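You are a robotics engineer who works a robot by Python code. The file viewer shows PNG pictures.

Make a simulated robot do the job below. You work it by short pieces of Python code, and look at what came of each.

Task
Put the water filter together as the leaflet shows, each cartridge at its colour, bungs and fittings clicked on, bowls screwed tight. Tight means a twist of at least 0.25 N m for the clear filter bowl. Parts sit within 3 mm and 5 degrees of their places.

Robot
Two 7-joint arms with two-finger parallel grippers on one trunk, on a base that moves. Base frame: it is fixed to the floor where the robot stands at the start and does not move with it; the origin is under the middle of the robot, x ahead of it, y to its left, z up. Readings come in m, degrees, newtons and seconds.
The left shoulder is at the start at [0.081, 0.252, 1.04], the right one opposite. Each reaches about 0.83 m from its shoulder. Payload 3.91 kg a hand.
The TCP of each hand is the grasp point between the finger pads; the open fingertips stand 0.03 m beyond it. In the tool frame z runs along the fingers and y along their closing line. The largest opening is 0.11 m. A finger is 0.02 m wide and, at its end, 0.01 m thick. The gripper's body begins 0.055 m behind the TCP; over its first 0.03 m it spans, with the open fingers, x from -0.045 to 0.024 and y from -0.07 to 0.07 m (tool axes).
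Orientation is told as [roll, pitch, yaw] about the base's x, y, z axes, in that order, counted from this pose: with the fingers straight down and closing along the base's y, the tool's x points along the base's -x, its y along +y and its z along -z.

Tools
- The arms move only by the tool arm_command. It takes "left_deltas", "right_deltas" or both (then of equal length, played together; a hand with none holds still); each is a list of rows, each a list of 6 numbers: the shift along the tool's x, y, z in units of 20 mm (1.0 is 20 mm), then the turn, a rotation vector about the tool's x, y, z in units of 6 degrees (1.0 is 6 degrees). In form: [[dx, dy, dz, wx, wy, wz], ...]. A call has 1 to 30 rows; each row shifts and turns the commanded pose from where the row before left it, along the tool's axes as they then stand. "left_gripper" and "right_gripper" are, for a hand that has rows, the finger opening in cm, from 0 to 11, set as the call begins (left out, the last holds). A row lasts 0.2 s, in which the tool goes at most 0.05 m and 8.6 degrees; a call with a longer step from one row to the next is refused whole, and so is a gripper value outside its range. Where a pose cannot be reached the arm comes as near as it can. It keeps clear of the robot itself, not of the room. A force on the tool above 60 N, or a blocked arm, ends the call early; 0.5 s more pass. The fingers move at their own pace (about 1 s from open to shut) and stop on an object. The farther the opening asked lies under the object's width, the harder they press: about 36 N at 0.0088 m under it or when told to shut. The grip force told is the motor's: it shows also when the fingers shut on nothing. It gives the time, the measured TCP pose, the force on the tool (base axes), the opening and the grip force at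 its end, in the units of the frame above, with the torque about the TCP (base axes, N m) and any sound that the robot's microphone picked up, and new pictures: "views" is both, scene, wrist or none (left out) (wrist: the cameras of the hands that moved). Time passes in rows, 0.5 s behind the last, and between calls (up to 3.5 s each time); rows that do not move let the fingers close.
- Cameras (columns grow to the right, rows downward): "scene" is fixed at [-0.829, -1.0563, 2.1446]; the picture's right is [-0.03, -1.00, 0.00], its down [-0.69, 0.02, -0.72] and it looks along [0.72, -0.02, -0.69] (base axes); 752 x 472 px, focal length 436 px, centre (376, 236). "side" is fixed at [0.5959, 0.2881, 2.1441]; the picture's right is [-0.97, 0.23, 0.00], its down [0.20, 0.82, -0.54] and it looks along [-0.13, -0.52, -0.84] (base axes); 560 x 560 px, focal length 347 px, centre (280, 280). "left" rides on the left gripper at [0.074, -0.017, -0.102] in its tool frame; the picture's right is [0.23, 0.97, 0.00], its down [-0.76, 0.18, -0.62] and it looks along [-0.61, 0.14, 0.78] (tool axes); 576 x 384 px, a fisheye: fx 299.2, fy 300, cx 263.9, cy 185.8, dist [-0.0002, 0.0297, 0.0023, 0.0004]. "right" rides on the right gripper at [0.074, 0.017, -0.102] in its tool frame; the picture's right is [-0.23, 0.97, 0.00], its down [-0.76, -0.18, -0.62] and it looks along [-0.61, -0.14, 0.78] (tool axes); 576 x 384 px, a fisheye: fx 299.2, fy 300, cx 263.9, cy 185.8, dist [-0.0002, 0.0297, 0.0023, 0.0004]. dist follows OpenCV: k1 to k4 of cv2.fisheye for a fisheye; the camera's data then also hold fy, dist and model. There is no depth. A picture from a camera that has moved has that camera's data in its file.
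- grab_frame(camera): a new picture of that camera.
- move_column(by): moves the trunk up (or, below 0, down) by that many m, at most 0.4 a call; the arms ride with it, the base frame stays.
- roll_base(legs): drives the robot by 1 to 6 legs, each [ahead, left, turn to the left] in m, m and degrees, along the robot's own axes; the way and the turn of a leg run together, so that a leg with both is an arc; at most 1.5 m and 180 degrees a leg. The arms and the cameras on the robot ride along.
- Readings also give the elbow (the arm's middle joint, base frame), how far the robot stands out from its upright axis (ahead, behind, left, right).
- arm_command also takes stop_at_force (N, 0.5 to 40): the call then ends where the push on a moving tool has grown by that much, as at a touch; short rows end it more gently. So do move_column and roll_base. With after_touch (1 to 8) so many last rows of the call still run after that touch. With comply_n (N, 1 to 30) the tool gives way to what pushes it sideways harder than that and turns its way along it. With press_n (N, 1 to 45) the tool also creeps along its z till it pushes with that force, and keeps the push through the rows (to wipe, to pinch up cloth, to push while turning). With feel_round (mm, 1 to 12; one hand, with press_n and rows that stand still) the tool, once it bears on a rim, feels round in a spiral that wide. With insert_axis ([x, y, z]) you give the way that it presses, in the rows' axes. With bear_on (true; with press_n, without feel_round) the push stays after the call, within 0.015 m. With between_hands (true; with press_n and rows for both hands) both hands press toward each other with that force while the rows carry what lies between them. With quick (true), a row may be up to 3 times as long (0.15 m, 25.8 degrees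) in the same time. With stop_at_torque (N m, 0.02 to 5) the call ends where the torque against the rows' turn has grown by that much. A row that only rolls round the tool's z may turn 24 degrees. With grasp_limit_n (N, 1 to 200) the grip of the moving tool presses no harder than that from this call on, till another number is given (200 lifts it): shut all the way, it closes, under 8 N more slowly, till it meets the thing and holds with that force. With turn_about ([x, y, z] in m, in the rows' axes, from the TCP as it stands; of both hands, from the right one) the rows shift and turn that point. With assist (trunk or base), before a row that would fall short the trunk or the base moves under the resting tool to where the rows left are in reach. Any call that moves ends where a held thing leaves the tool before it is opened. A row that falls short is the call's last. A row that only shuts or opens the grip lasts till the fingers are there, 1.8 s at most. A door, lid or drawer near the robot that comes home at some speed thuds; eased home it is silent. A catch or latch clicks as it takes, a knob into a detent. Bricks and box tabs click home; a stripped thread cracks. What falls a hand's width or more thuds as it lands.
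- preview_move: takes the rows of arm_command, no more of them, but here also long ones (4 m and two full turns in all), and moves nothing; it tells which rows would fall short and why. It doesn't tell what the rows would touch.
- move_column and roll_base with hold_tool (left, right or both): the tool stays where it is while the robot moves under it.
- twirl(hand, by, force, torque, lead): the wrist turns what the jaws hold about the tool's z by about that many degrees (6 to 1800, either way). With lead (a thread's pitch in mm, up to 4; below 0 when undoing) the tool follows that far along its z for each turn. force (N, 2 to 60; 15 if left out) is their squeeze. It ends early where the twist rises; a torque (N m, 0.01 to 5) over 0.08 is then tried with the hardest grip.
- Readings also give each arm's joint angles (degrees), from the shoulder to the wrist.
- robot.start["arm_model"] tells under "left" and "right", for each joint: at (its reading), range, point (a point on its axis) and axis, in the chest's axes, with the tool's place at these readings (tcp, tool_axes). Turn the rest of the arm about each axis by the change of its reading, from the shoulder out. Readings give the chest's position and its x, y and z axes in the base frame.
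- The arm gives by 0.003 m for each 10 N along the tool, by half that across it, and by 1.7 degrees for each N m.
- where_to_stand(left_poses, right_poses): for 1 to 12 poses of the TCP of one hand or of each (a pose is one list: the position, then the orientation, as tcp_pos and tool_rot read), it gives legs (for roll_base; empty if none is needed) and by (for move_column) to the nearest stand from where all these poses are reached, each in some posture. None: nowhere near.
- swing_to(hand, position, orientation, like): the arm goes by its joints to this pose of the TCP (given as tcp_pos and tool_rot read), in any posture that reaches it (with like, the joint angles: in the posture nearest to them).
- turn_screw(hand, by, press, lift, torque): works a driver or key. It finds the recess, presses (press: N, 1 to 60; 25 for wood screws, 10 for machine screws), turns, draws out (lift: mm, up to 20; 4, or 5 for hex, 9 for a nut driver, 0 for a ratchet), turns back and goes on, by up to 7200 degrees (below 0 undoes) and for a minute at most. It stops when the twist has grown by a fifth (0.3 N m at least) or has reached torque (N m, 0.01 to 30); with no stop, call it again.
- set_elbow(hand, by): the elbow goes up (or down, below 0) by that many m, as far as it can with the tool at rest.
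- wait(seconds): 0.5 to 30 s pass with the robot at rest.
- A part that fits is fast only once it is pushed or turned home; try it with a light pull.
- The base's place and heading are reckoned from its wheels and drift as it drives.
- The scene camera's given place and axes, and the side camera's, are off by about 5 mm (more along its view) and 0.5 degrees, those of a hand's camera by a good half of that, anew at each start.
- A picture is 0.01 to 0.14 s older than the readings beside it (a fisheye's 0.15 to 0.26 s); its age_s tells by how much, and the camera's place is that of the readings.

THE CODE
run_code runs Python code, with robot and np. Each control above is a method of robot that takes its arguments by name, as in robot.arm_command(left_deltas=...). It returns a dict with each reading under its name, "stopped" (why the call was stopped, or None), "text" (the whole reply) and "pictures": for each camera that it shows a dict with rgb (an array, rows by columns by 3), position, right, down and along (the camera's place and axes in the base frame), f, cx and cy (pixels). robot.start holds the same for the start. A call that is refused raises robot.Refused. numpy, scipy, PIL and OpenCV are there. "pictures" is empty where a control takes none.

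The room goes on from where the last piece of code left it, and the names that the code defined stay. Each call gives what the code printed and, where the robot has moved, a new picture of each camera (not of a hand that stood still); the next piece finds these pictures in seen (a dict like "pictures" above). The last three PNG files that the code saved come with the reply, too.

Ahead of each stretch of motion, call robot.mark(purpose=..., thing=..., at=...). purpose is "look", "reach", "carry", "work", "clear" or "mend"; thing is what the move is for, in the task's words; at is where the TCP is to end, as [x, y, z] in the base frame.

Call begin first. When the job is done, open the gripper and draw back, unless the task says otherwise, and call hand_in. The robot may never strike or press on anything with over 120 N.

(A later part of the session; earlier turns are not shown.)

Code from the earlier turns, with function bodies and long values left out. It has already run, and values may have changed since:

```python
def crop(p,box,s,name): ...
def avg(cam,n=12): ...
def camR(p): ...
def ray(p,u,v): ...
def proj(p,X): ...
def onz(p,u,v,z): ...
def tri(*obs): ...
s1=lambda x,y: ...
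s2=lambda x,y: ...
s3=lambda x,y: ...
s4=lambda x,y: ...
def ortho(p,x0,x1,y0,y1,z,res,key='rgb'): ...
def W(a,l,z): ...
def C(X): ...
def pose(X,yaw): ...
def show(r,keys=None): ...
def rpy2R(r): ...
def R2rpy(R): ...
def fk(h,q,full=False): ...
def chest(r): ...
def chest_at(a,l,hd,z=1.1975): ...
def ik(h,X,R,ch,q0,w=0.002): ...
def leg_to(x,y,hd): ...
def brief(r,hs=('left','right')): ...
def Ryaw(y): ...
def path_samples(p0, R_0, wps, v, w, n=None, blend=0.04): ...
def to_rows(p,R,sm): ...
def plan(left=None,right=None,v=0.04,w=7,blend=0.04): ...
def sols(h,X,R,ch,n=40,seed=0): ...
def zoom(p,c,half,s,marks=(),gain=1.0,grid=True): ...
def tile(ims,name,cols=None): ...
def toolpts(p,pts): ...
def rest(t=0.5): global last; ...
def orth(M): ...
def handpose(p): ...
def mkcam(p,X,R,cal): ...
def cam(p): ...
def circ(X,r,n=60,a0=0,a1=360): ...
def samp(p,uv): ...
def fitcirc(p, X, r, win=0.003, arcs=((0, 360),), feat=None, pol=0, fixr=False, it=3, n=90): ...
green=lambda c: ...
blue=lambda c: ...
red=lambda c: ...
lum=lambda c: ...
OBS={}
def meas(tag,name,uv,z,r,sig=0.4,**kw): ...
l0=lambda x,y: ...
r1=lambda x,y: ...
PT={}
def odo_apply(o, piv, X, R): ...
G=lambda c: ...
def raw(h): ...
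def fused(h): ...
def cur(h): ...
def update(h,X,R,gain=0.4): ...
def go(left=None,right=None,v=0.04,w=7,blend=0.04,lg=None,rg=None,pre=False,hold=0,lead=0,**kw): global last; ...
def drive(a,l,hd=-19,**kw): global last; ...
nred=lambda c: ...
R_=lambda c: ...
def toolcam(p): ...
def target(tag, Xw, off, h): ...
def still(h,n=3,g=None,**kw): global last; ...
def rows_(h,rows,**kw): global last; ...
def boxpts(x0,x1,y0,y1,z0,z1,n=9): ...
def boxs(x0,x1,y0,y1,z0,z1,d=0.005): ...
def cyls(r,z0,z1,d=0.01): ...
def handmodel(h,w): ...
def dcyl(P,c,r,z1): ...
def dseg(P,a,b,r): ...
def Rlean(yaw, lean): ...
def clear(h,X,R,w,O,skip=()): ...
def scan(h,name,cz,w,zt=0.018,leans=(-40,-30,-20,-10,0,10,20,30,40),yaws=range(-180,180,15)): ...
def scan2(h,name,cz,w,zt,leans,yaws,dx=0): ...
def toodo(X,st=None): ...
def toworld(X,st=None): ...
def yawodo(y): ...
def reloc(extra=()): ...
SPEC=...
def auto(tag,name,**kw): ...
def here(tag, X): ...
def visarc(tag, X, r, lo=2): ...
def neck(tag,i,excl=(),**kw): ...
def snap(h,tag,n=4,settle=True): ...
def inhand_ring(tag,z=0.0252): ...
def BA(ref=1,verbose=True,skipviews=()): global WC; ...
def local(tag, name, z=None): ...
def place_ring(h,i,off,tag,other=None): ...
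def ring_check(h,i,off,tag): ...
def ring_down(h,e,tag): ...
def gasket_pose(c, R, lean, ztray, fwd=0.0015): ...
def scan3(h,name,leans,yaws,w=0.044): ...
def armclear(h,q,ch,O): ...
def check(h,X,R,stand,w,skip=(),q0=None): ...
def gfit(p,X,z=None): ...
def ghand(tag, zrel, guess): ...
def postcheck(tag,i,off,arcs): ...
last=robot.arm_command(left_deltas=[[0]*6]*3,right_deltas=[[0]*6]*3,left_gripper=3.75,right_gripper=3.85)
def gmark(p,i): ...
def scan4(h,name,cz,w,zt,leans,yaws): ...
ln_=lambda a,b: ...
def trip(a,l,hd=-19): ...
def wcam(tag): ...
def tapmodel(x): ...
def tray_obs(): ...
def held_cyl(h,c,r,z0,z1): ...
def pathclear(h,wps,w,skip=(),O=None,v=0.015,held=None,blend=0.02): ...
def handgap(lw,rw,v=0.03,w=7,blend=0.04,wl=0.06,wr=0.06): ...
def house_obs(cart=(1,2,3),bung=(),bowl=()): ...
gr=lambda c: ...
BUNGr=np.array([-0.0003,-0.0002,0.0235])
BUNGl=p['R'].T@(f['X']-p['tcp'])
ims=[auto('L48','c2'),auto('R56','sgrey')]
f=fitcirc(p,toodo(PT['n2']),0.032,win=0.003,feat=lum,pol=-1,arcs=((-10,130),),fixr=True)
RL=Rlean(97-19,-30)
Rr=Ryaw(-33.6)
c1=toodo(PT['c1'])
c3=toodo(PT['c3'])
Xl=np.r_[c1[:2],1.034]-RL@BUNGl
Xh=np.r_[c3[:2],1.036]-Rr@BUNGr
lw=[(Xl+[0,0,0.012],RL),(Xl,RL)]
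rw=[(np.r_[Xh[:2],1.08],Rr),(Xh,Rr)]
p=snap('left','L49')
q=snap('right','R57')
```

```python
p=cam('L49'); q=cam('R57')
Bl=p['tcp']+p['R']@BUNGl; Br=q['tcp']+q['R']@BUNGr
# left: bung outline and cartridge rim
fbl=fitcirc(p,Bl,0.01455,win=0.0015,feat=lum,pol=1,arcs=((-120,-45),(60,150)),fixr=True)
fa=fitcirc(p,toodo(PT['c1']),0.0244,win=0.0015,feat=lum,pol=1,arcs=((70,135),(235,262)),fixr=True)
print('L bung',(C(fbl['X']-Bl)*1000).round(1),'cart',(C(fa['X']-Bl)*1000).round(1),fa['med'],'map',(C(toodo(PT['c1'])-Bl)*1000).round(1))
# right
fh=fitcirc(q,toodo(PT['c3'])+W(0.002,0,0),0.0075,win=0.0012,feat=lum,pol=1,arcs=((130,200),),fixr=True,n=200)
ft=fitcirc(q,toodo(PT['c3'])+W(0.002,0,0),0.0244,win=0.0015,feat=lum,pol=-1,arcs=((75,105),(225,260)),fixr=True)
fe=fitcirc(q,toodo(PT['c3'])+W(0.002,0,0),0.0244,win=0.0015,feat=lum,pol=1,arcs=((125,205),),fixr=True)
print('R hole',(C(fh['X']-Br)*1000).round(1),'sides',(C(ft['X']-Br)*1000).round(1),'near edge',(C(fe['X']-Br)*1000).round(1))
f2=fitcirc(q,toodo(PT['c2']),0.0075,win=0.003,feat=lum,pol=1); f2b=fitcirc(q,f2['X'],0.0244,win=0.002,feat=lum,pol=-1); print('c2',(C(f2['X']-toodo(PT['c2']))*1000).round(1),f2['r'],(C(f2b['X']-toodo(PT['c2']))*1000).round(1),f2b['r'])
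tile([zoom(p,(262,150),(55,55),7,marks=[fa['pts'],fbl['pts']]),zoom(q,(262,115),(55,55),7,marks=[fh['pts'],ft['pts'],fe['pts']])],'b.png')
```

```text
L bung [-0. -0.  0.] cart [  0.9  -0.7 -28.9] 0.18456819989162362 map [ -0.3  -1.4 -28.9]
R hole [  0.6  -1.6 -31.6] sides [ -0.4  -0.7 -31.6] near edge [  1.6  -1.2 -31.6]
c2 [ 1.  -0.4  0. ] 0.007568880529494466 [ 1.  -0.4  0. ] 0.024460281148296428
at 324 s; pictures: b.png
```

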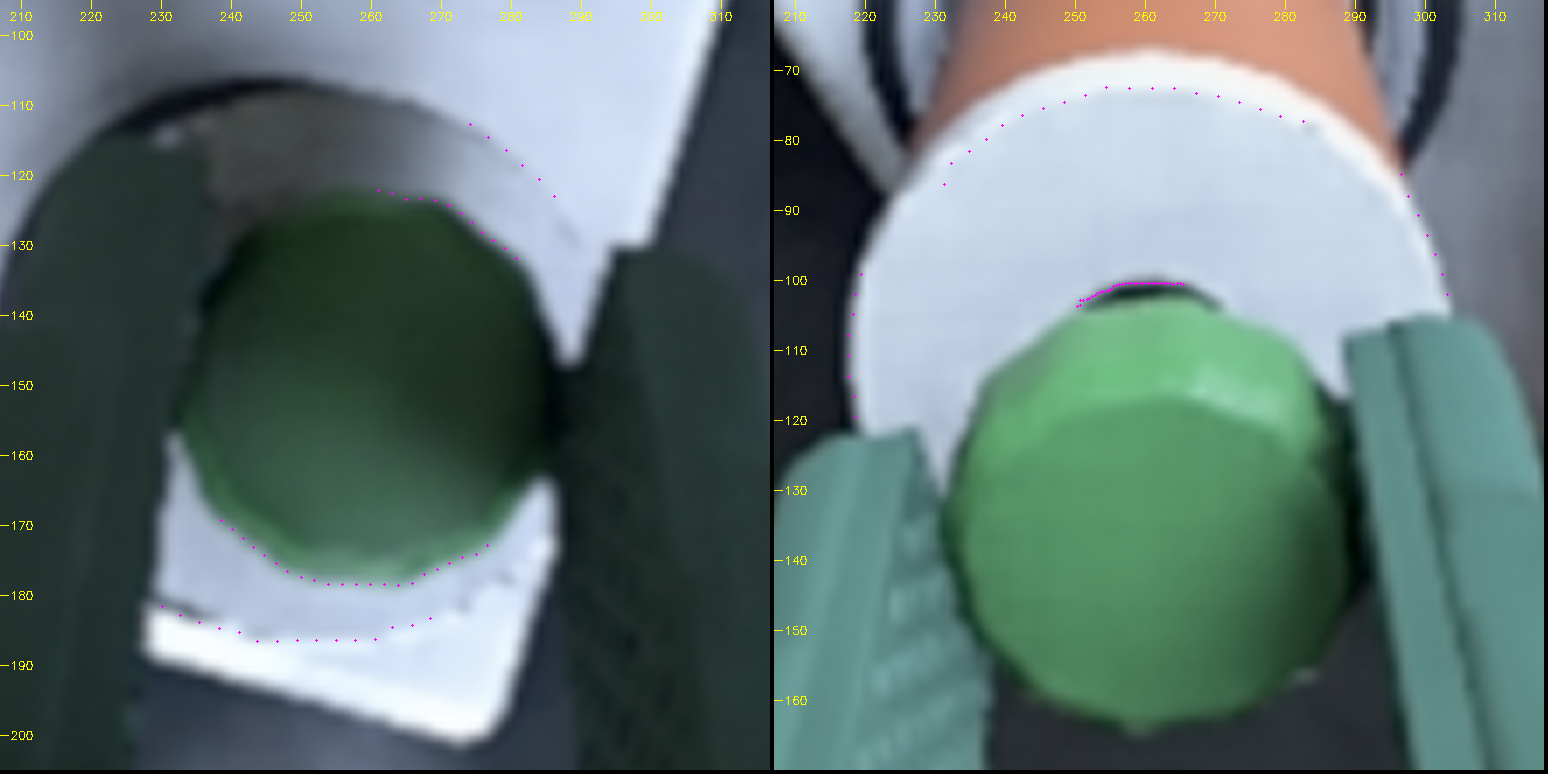

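```python
X,R=cur('left'); X1=X+W(0.0008,-0.0008,-0.005); X2=X1+[0,0,-0.019]
robot.mark(purpose='carry',thing='green bung',at=[float(x) for x in X2+[0,0,0.003]])
r=go(left=[(X1,R),(X2,R)],v=0.0025,blend=0.002,stop_at_force=5)
p=snap('left','L50'); print('shoulder',C(p['tcp']+p['R']@BUNGl)); q2=snap('right','R58')
tile([zoom(p,(262,150),(60,60),6,marks=[proj(p,circ(p['tcp']+p['R']@BUNGl,0.01455,24))]),zoom(q2,(530,30),(46,40),8)],'b.png')
```

```text
t 326.4 stopped: stopped in row 9 (left hand): the force on the tool changed by as much as was asked; the commanded pose now lies on the row's line, as far along as the tool got base [0.2788, 0.0041, -16.9] chest z 1.2021
  left C [0.607  0.4151 1.0448] rot [0.2, 29.9, 78.5] F [-0.2, 0.9, -1.4] T [0.02, 0.0, -0.02] w 0.0281 gf 35.6 q [107.4, 86.4, -84.3, 128.2, -67.1, 71.0, -46.1]
  * left joints allow a turn about the tool's z of [120.0, -210.0]
  * stops so far 2
  * stopped in row 9 (left hand) the force on the tool changed by as much as was asked; the commanded pose now lies on the row's line, as far along as the tool got
  err left [-0.4  0.2 10. ] mm [0.08 0.12 0.22]
shoulder [0.6084 0.4073 1.0199]
at 327 s; pictures: scene, left, side, b.png
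```

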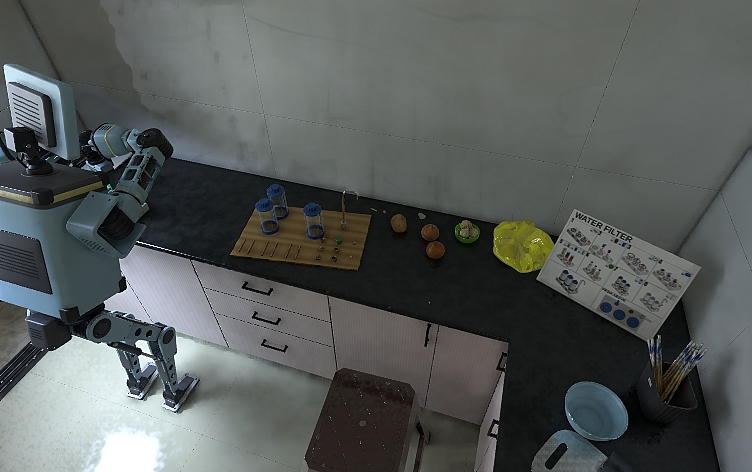

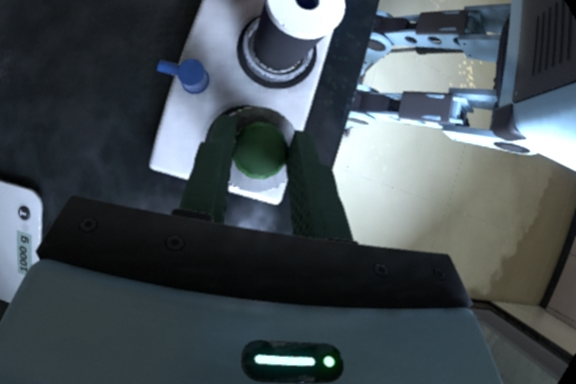

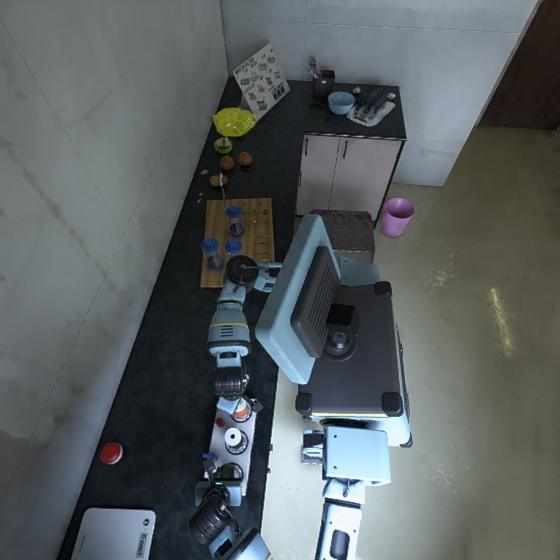

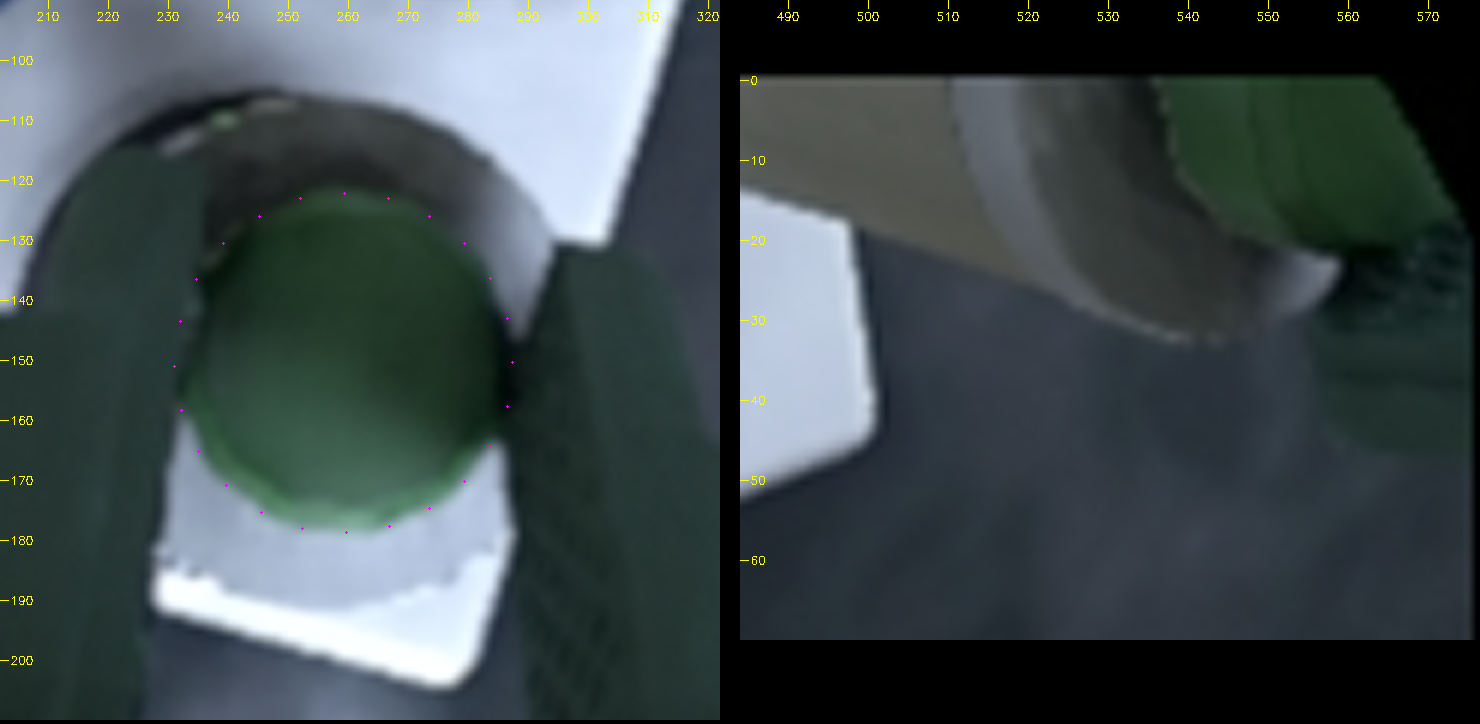

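```python
p=cam('L50'); Bl=p['tcp']+p['R']@BUNGl
f1=fitcirc(p,np.r_[Bl[:2],1.005],0.0244,win=0.0015,feat=lum,pol=1,arcs=((75,135),(225,280)),fixr=True,n=200)
print((C(f1['X']-Bl)*1000).round(1),f1['med'])
q=cam('R58')
tile([zoom(p,(262,150),(55,55),7,marks=[f1['pts']]),zoom(q,(530,30),(46,40),8,marks=[proj(q,circ(toodo(PT['c1'])+W(0.001,0,0),0.0244,60)),proj(q,circ(toodo(PT['c1'])+W(0.001,0,0.006),0.0146,60))],gain=2)],'b.png')
```

```text
[  0.8  -0.2 -14.9] 0.1697823307931015
at 327 s; pictures: b.png
```

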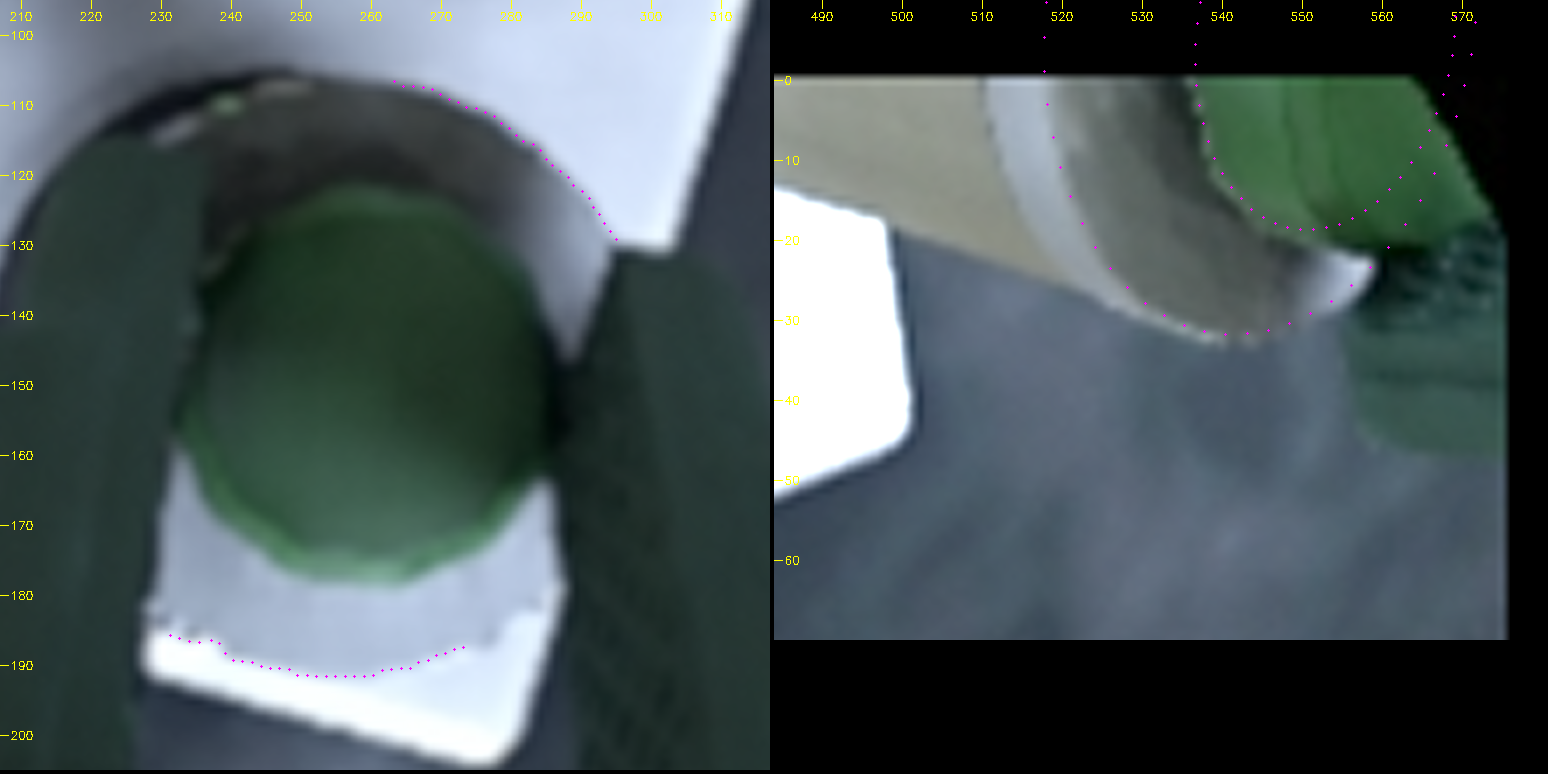

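```python
X,R=cur('left'); ax=R.T@np.array([0,0,-1.]); d=R.T@W(0.0006,-0.0002,0)/0.02
robot.mark(purpose='work',thing='green bung',at=[float(x) for x in X-[0,0,0.006]])
r=rows_('left',[[*map(float,d),0,0,0]]+[[0]*6]*6,press_n=20,insert_axis=[float(a) for a in ax])
print(r['text'][-600:])
p=snap('left','L51'); print('shoulder',C(p['tcp']+p['R']@BUNGl)); q2=snap('right','R59')
tile([zoom(p,(262,150),(60,60),6,marks=[proj(p,circ(p['tcp']+p['R']@BUNGl,0.01455,24))]),zoom(q2,(530,30),(46,40),8,gain=2,marks=[proj(q2,circ(toodo(PT['c1'])+W(0.001,0,0),0.0244,60)),proj(q2,circ(toodo(PT['c1'])+W(0.001,0,0.0),0.0146,60))])],'b.png')
```

```text
t 328.6 stopped: None base [0.2787, 0.0041, -16.9] chest z 1.2017
  left C [0.6069 0.4142 1.0397] rot [-0.1, 30.4, 78.1] F [-0.9, 2.1, 18.2] T [-0.07, 0.15, -0.04] w 0.0281 gf 36.4 q [106.3, 86.5, -84.6, 127.9, -67.4, 69.7, -47.2]
  * left_mean force [-1.2, 1.61, 15.83]
  * right_mean force [0.15, 0.03, -0.33]
  * left joints allow a turn about the tool's z of [120.0, -220.0]
  * heard snap
  * stops so far 2
 [0.9, 0.4, -1.4]
right_mean force: [0.15, 0.03, -0.33]
right_torque: [0.0, -0.02, -0.02]
right_grip_width: 0.0285
right_grip_force: 35.6
right_joint angles: [125.2, -3.0, -94.6, 96.8, -75.7, 83.2, -65.1]
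right_elbow: [0.5743, -0.2963, 1.2807]
left joints allow a turn about the tool's z of: [120.0, -220.0]
trunk travel left (down, up): [-0.453, 0.062]
robot x, y, heading: [0.2787, 0.0041, -16.9]
stands out: [0.434, 0.28, 0.65, 0.31]
chest position: [0.3078, -0.0019, 1.2017]
chest axes: [[0.8984, -0.2729, -0.3442], [0.2908, 0.9568, 0.0005], [0.3292, -0.1006, 0.9389]]
heard: snap
stops so far: 2
shoulder [0.6084 0.4066 1.0144]
at 329 s; pictures: scene, left, side, b.png
```

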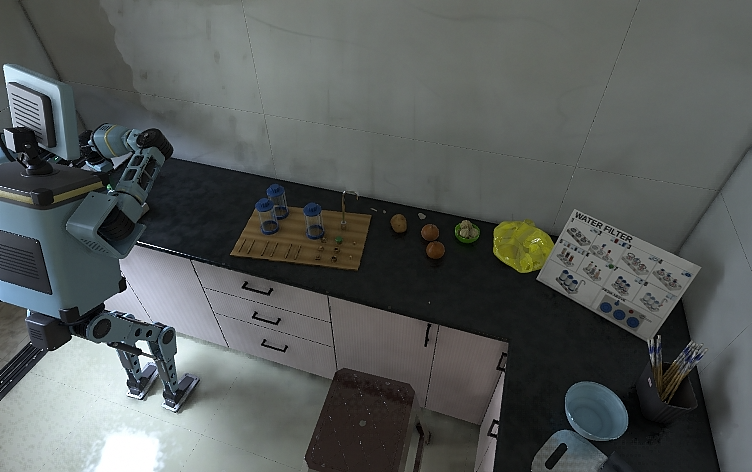

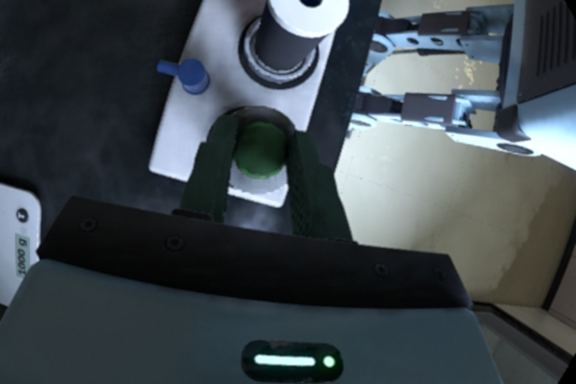

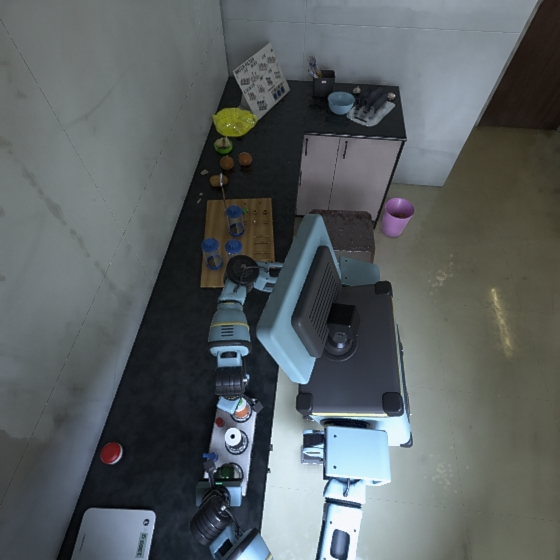

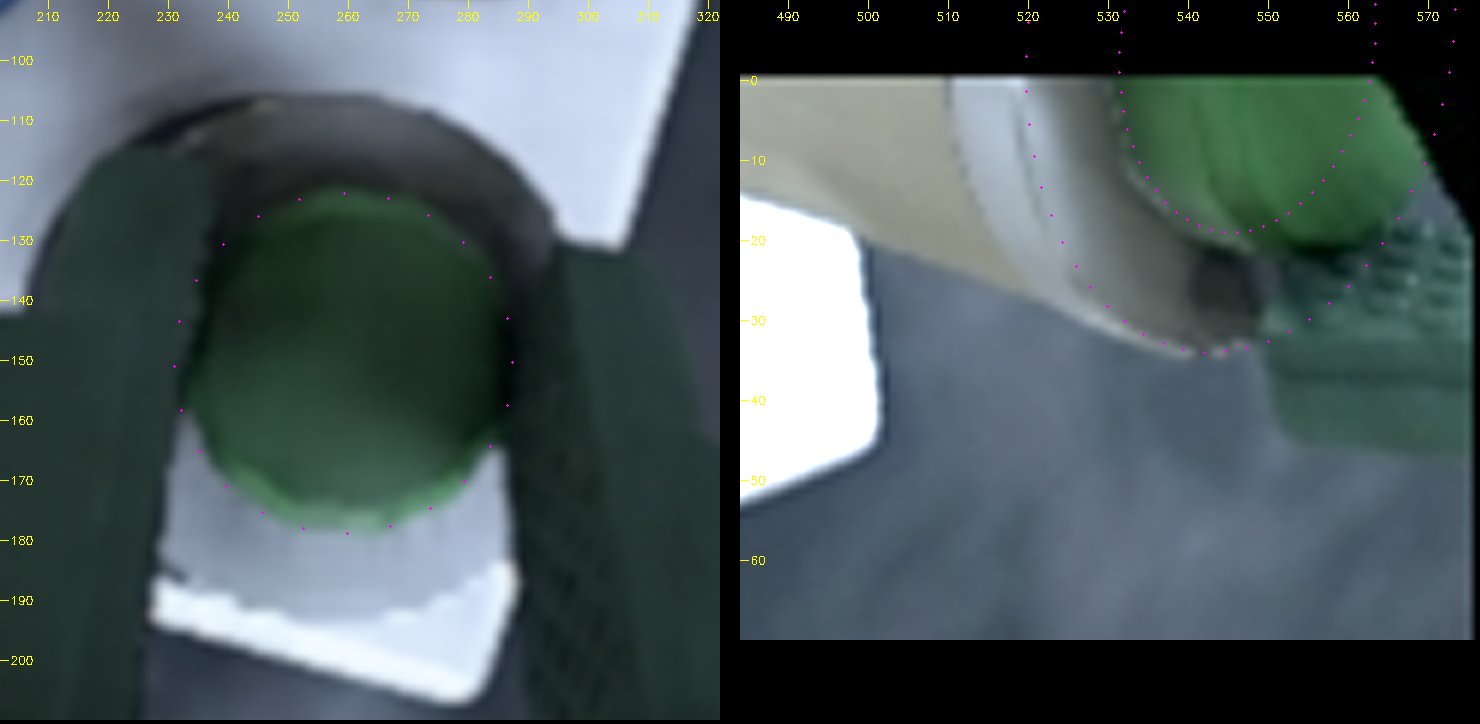

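```python
X,R=cur('left'); up=R.T@np.array([0,0,1.])/0.02
robot.mark(purpose='work',thing='green bung',at=[float(x) for x in X+[0,0,0.003]])
r=rows_('left',[[*map(float,up*0.0028),0,0,0]]*4+[[0]*6]*3,stop_at_force=30)
p=snap('left','L52'); print('shoulder',C(p['tcp']+p['R']@BUNGl)); q2=snap('right','R60')
tile([zoom(cam('R59'),(530,30),(46,40),8,gain=2),zoom(q2,(530,30),(46,40),8,gain=2)],'b.png')
```

```text
t 330.7 stopped: None base [0.2788, 0.0041, -16.9] chest z 1.2027
  left C [0.6071 0.4156 1.041 ] rot [0.3, 30.1, 78.3] F [-0.5, -0.9, -2.0] T [0.0, 0.01, 0.04] w 0.0281 gf 36.3 q [106.4, 86.3, -83.8, 128.1, -67.4, 70.6, -46.3]
  * left_mean force [-0.29, 0.23, -1.07]
  * right_mean force [0.26, 0.1, 0.19]
  * left joints allow a turn about the tool's z of [120.0, -210.0]
  * stops so far 2
shoulder [0.6083 0.4072 1.0163]
at 331 s; pictures: scene, side, b.png
```

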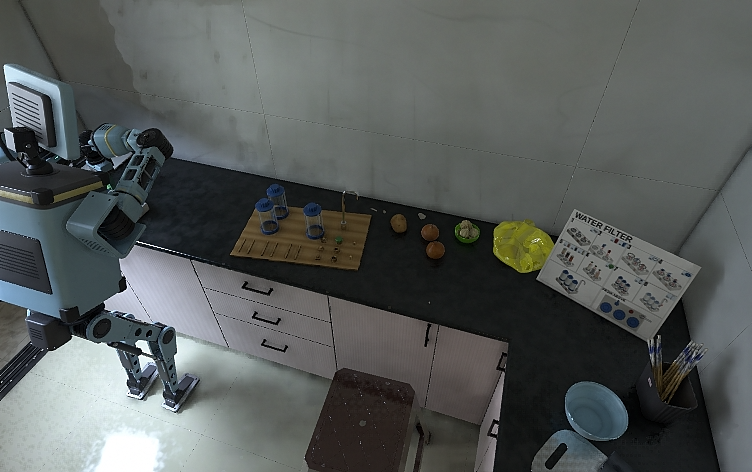

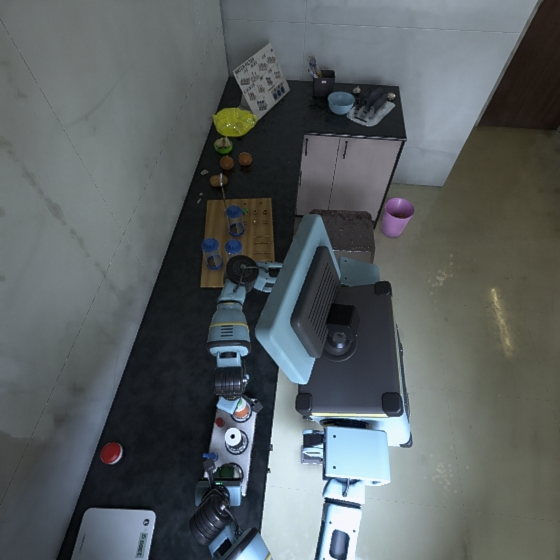

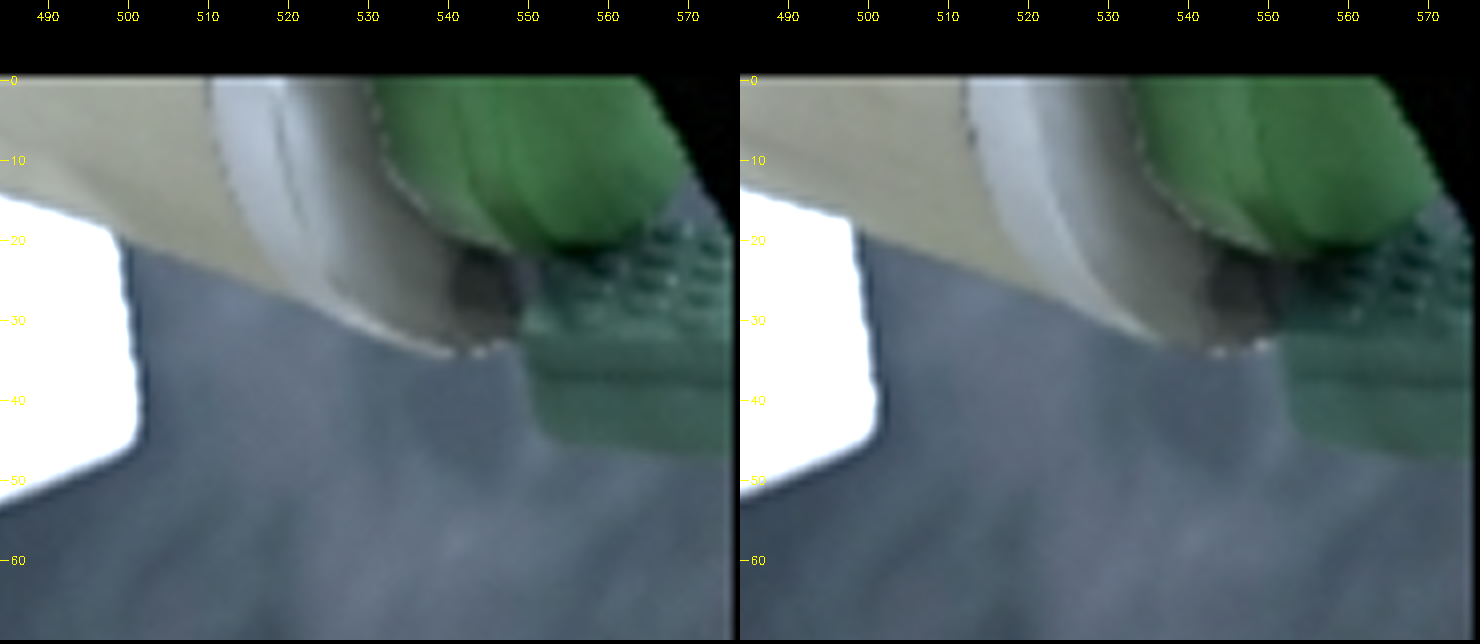

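```python
X,R=cur('left')
r=go(left=[(X-[0,0,0.0024],R)],v=0.003)
X,R=cur('left'); RW=Ryaw(11)
lw=[(X+[0,0,0.035],R),(toodo(W(0.72,0.45,1.10)),RW)]
r=go(left=lw,v=0.03,pre=True)
if 'every row' in r['text']:
    robot.mark(purpose='clear',thing='green bung',at=[float(x) for x in lw[-1][0]])
    r=go(left=lw,v=0.03,lg=5.6,lead=2,blend=0.02)
    q=snap('right','R61'); Br=q['tcp']+q['R']@BUNGr
    fh=fitcirc(q,Br*[1,1,0]+[0,0,1.005]+W(0.0008,-0.0013,0),0.0075,win=0.0012,feat=lum,pol=1,arcs=((135,200),),fixr=True,n=200)
    fe=fitcirc(q,fh['X'],0.0244,win=0.0015,feat=lum,pol=1,arcs=((125,205),),fixr=True)
    ft=fitcirc(q,fh['X'],0.0244,win=0.0015,feat=lum,pol=-1,arcs=((75,105),(225,260)),fixr=True)
    print([(C(f['X']-Br)*1000).round(1) for f in(fh,fe,ft)])
    tile([zoom(q,(530,30),(46,40),8,gain=1.3)],'b.png')
```

```text
t 331.8 stopped: None base [0.2788, 0.0041, -16.9] chest z 1.2027
  left C [0.6076 0.4161 1.039 ] rot [0.3, 30.1, 78.3] F [-0.1, 0.7, -0.2] T [0.02, 0.02, 0.01] w 0.0281 gf 35.9 q [106.1, 86.3, -84.0, 128.1, -67.7, 70.2, -46.4]
  * left joints allow a turn about the tool's z of [120.0, -220.0]
  * stops so far 2
  err left [0.2 0.3 0.7] mm [-0.    0.01  0.03]
14 rows: every row is in reach
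t 335.8 stopped: None base [0.2787, 0.0041, -16.9] chest z 1.2004
  left C [0.7072 0.4514 1.1014] rot [0.0, 0.0, 11.0] F [0.5, 0.2, 0.5] T [-0.02, 0.01, 0.0] w 0.0561 gf 0.1 q [116.6, 62.2, -80.7, 107.3, -82.8, 103.2, -106.0]
  * left joints allow a turn about the tool's z of [60.0, -280.0]
  * stops so far 2
  err left [ 0.5 -0.8  1.5] mm [ 0.01 -0.06  0.01]
[array([  0.5,  -1.7, -31.5]), array([  1.5,  -1.1, -31.5]), array([ -0.3,  -0.7, -31.5])]
at 336 s; pictures: scene, left, side, b.png
```

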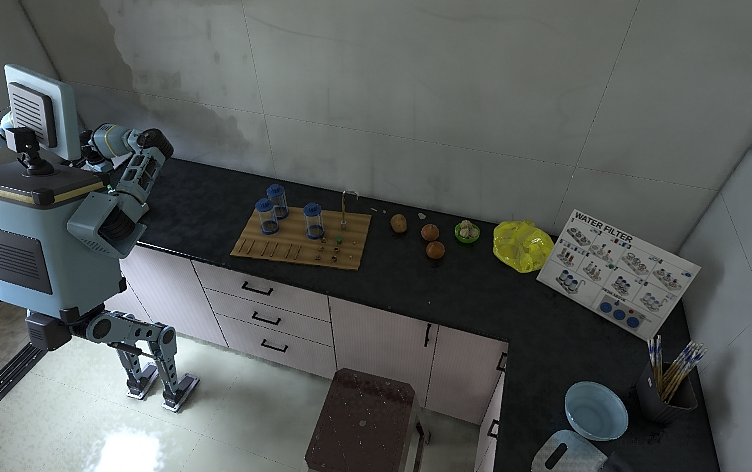

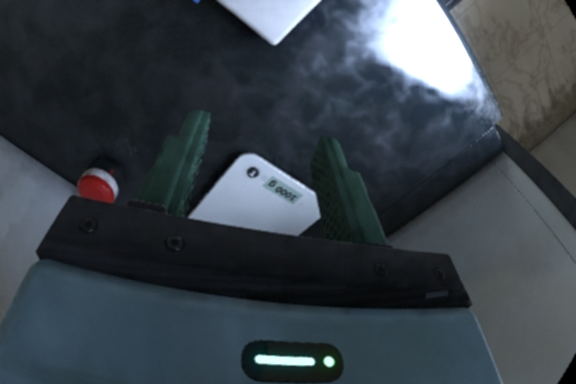

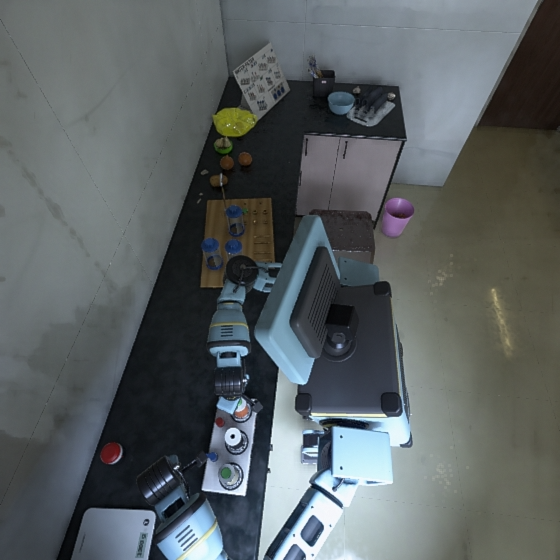

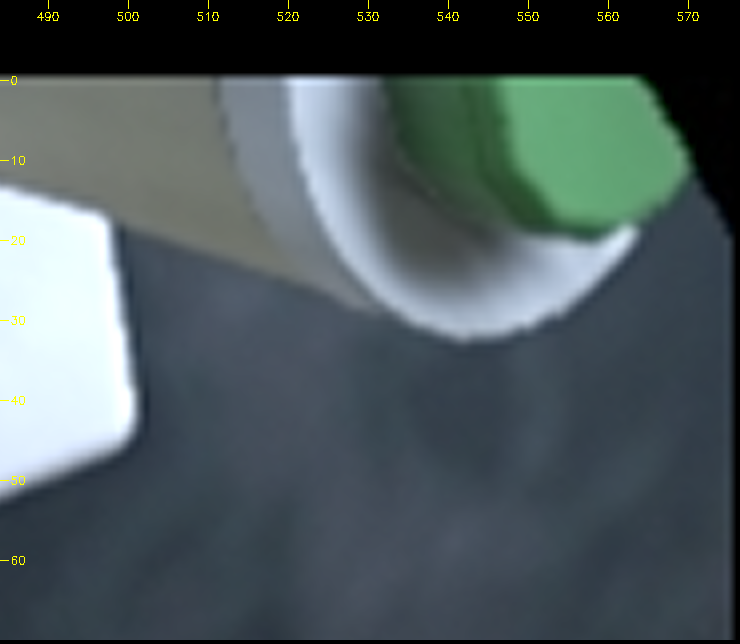

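```python
X,R=cur('right'); X1=X+W(0.0008,-0.0012,-0.006); X2=X1+[0,0,-0.019]
robot.mark(purpose='carry',thing='green bung',at=[float(x) for x in X2+[0,0,0.002]])
r=go(right=[(X1,R),(X2,R)],v=0.0025,blend=0.002,stop_at_force=5)
q=snap('right','R62'); Br=q['tcp']+q['R']@BUNGr; print('shoulder',C(Br))
fe=fitcirc(q,np.r_[Br[:2],1.005],0.0244,win=0.0015,feat=lum,pol=1,arcs=((125,205),),fixr=True)
ft=fitcirc(q,np.r_[Br[:2],1.005],0.0244,win=0.0015,feat=lum,pol=-1,arcs=((-50,15),(215,235),(95,115)),fixr=True)
print([(C(f['X']-Br)*1000).round(1) for f in(fe,ft)])
tile([zoom(q,(262,125),(60,60),7,marks=[proj(q,circ(Br,0.0146,24)),proj(q,circ(np.r_[Br[:2],1.005],0.0244,50))])],'b.png')
```

```text
t 338.9 stopped: stopped in row 10 (right hand): the force on the tool changed by as much as was asked; the commanded pose now lies on the row's line, as far along as the tool got base [0.2788, 0.0041, -16.9] chest z 1.2003
  right C [0.6127 0.2109 1.0432] rot [-0.2, -0.2, -33.4] F [-0.6, -0.4, -0.3] T [0.02, 0.02, -0.01] w 0.0285 gf 35.8 q [124.1, -3.0, -95.7, 97.3, -77.3, 82.2, -64.6]
  * right joints allow a turn about the tool's z of [220.0, -100.0]
  * stops so far 2
  * stopped in row 10 (right hand) the force on the tool changed by as much as was asked; the commanded pose now lies on the row's line, as far along as the tool got
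  err right [ 0.2 -0.1  7.7] mm [-0.09 -0.03  0.11]
shoulder [0.6132 0.2105 1.0188]
[array([  1. ,  -0.2, -13.8]), array([ -0.2,   0.5, -13.8])]
at 339 s; pictures: scene, right, side, b.png
```

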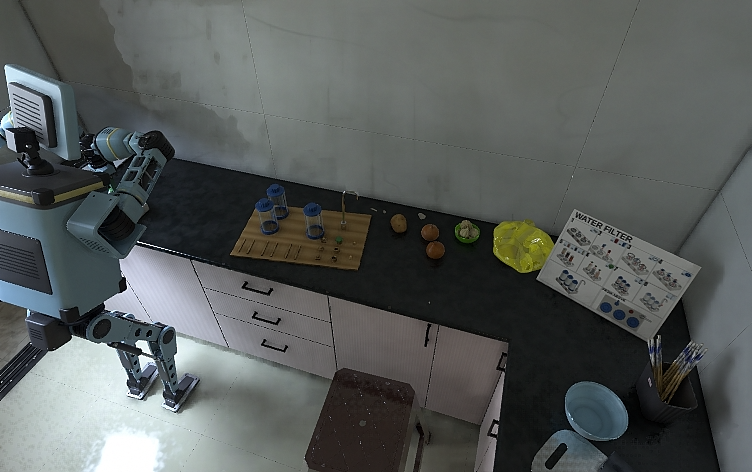

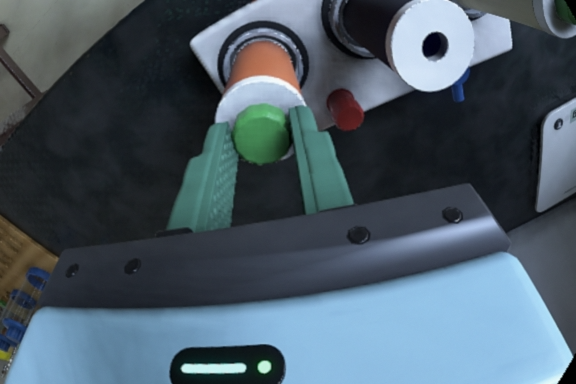

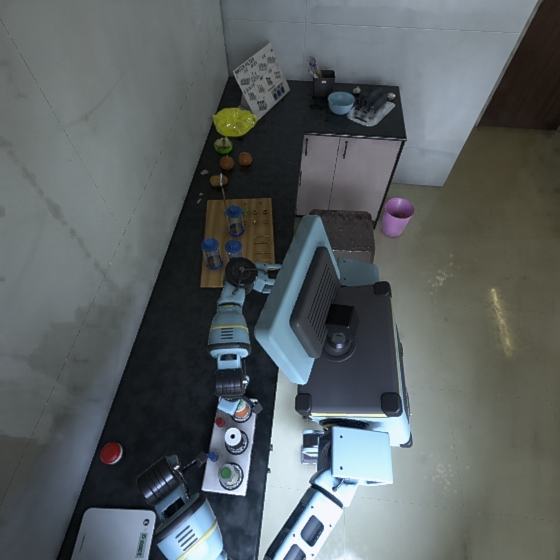

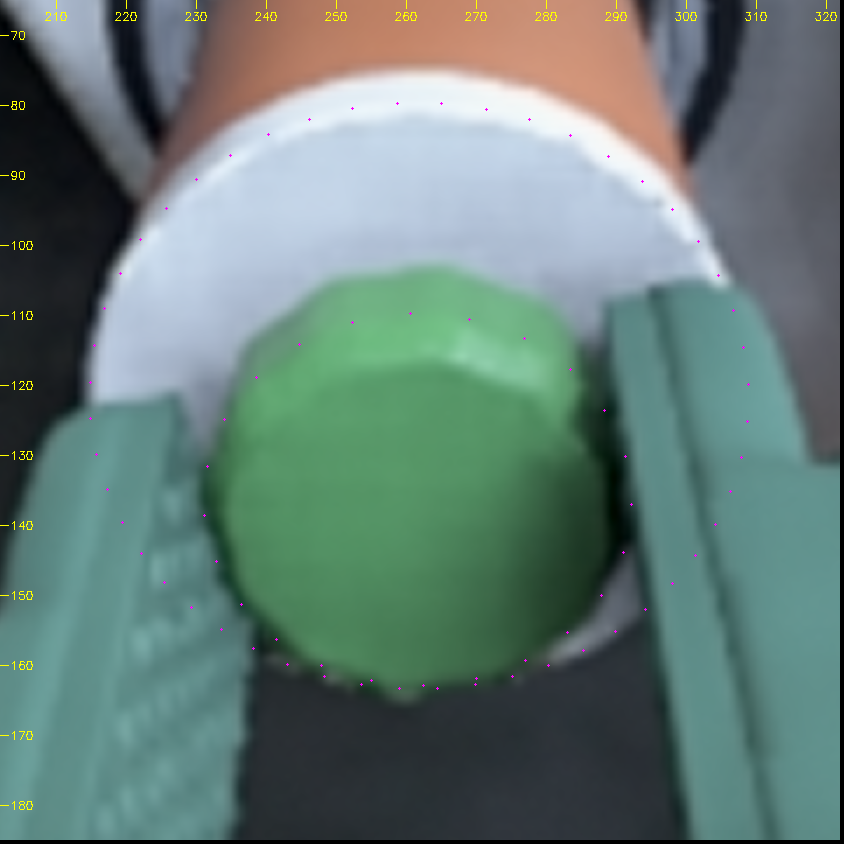

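```python
X,R=cur('right')
robot.mark(purpose='work',thing='green bung',at=[float(x) for x in X-[0,0,0.0055]])
r=rows_('right',[[0]*6]*6,press_n=20)
q=snap('right','R63'); print('shoulder',C(q['tcp']+q['R']@BUNGr))
if r.get('heard'):
    F=r['right_contact_force'][2]; upm=F/2.3*0.001+0.004
    r=rows_('right',[[0,0,-upm/4/0.02,0,0,0]]*4+[[0]*6]*3,stop_at_force=30)
    q2=snap('right','R64'); print('shoulder',C(q2['tcp']+q2['R']@BUNGr))
    tile([zoom(q,(262,100),(70,75),5),zoom(q2,(262,100),(70,75),5)],'b.png')
```

```text
t 340.7 stopped: None base [0.2788, 0.0041, -16.9] chest z 1.2015
  right C [0.6109 0.212  1.0366] rot [0.0, -0.2, -33.6] F [0.3, -0.9, 21.4] T [-0.13, 0.05, -0.02] w 0.0285 gf 36.1 q [123.5, -3.1, -96.2, 97.4, -78.0, 81.7, -64.4]
  * left_mean force [0.01, -0.1, -0.4]
  * right_mean force [-0.32, -0.83, 12.55]
  * right joints allow a turn about the tool's z of [230.0, -100.0]
  * heard snap
  * stops so far 2
shoulder [0.6119 0.2113 1.013 ]
t 342.8 stopped: None base [0.2788, 0.0041, -16.9] chest z 1.2007
  right C [0.6129 0.211  1.0424] rot [0.0, -0.2, -33.5] F [0.1, 0.1, -1.9] T [-0.02, 0.01, 0.01] w 0.0285 gf 35.6 q [123.8, -2.9, -95.7, 97.5, -77.6, 82.2, -64.5]
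  * left_mean force [0.04, -0.05, 0.15]
  * right_mean force [-0.38, -0.03, -2.06]
  * right joints allow a turn about the tool's z of [230.0, -100.0]
  * stops so far 2
shoulder [0.613  0.2103 1.0185]
at 343 s; pictures: scene, side, b.png
```

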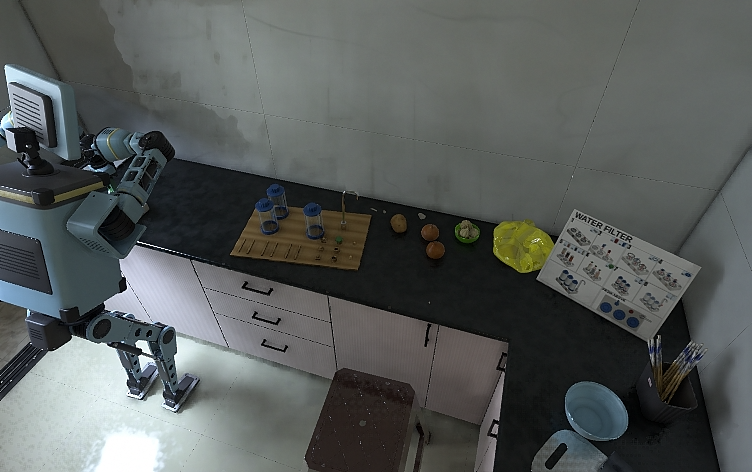

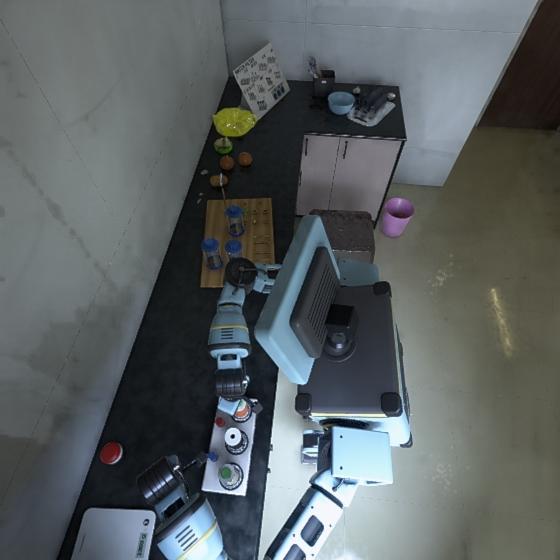

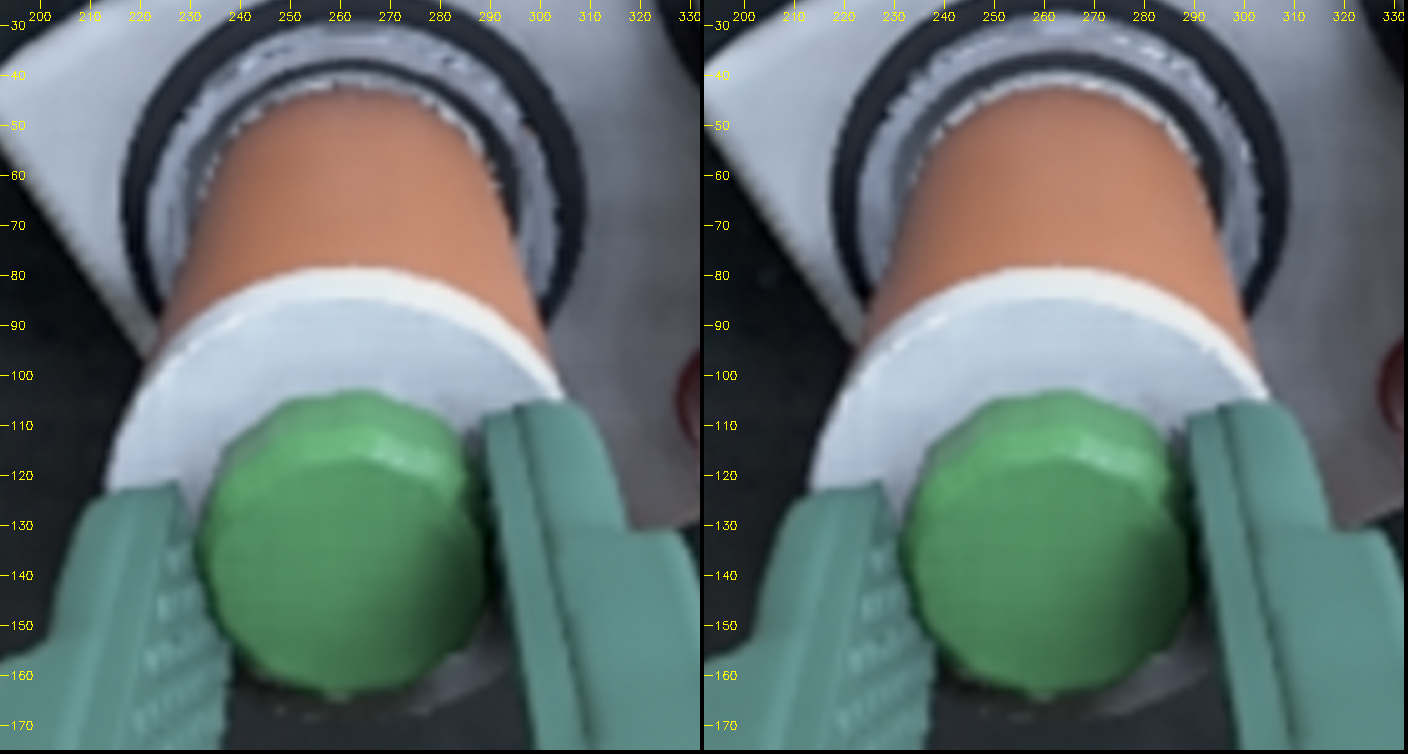

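```python
X,R=cur('right')
r=go(right=[(X-[0,0,0.0052],R)],v=0.003)
st=(0.27,-0.455,-19)
for y in(-15,0,-30,-45):
    print(y,end=' '); check('right',np.r_[PT['b3'][:2],0.904],Ryaw(y-19),st,0.044,skip=('b3',))
for y in(0,30,60):
    for k in('bowl1','bowl2'):
        print(y,k,end=' '); check('left',np.r_[PT[k][:2],1.026],Ryaw(y-19),st,0.056,skip=(k,))
```

```text
t 344.2 stopped: None base [0.2788, 0.0041, -16.9] chest z 1.2008
  right C [0.6121 0.2105 1.0372] rot [0.0, -0.2, -33.5] F [0.2, 0.2, 2.6] T [0.01, 0.02, 0.03] w 0.0285 gf 36.1 q [123.4, -3.0, -96.0, 97.5, -78.0, 81.9, -64.5]
  * right joints allow a turn about the tool's z of [230.0, -100.0]
  * stops so far 2
  err right [-0.5 -0.2  0.4] mm [ 0.06  0.02 -0.03]
-15 right (0.27, -0.455, -19) q [  98.   53.  -89.  104. -100.   82. -114.] err 0.0000 0.0 margin 33 hand (0.023, 'bowl3') arm (0.065, 'tap')
0 right (0.27, -0.455, -19) q [  98.   53.  -90.  104. -100.   82. -129.] err 0.0000 0.0 margin 33 hand (0.0208, 'bowl3') arm (0.065, 'tap')
-30 right (0.27, -0.455, -19) q [  97.   53.  -88.  104. -100.   83.  -99.] err 0.0000 0.0 margin 32 hand (0.0187, 'bowl3') arm (0.065, 'tap')
-45 right (0.27, -0.455, -19) q [  96.   53.  -88.  104. -101.   83.  -84.] err 0.0000 0.0 margin 32 hand (0.0125, 'tap') arm (0.065, 'tap')
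0 bowl1 left (0.27, -0.455, -19) q [ 117.   18.  -93.   95.  -85.   88. -104.] err 0.0000 0.0 margin 27 hand (0.0511, 'bowl2') arm (0.135, 'bowl1')
0 bowl2 left (0.27, -0.455, -19) q [ 115.   10.  -92.   68.  -86.   90. -122.] err 0.0000 0.0 margin 25 hand (0.0511, 'bowl1') arm (0.133, 'bowl2')
30 bowl1 left (0.27, -0.455, -19) q [117.  18. -94.  94. -84.  88. -74.] err 0.0000 0.0 margin 27 hand (0.0345, 'bowl2') arm (0.135, 'bowl1')
30 bowl2 left (0.27, -0.455, -19) q [115.  10. -93.  68. -85.  90. -92.] err 0.0000 0.0 margin 25 hand (0.0345, 'bowl1') arm (0.134, 'bowl2')
60 bowl1 left (0.27, -0.455, -19) q [118.  18. -95.  95. -83.  87. -44.] err 0.0000 0.0 margin 28 hand (0.0197, 'bowl2') arm (0.136, 'bowl1')
60 bowl2 left (0.27, -0.455, -19) q [116.  10. -94.  68. -84.  89. -62.] err 0.0000 0.0 margin 26 hand (0.0197, 'bowl1') arm (0.134, 'bowl2')
at 344 s; pictures: scene, right, side
```

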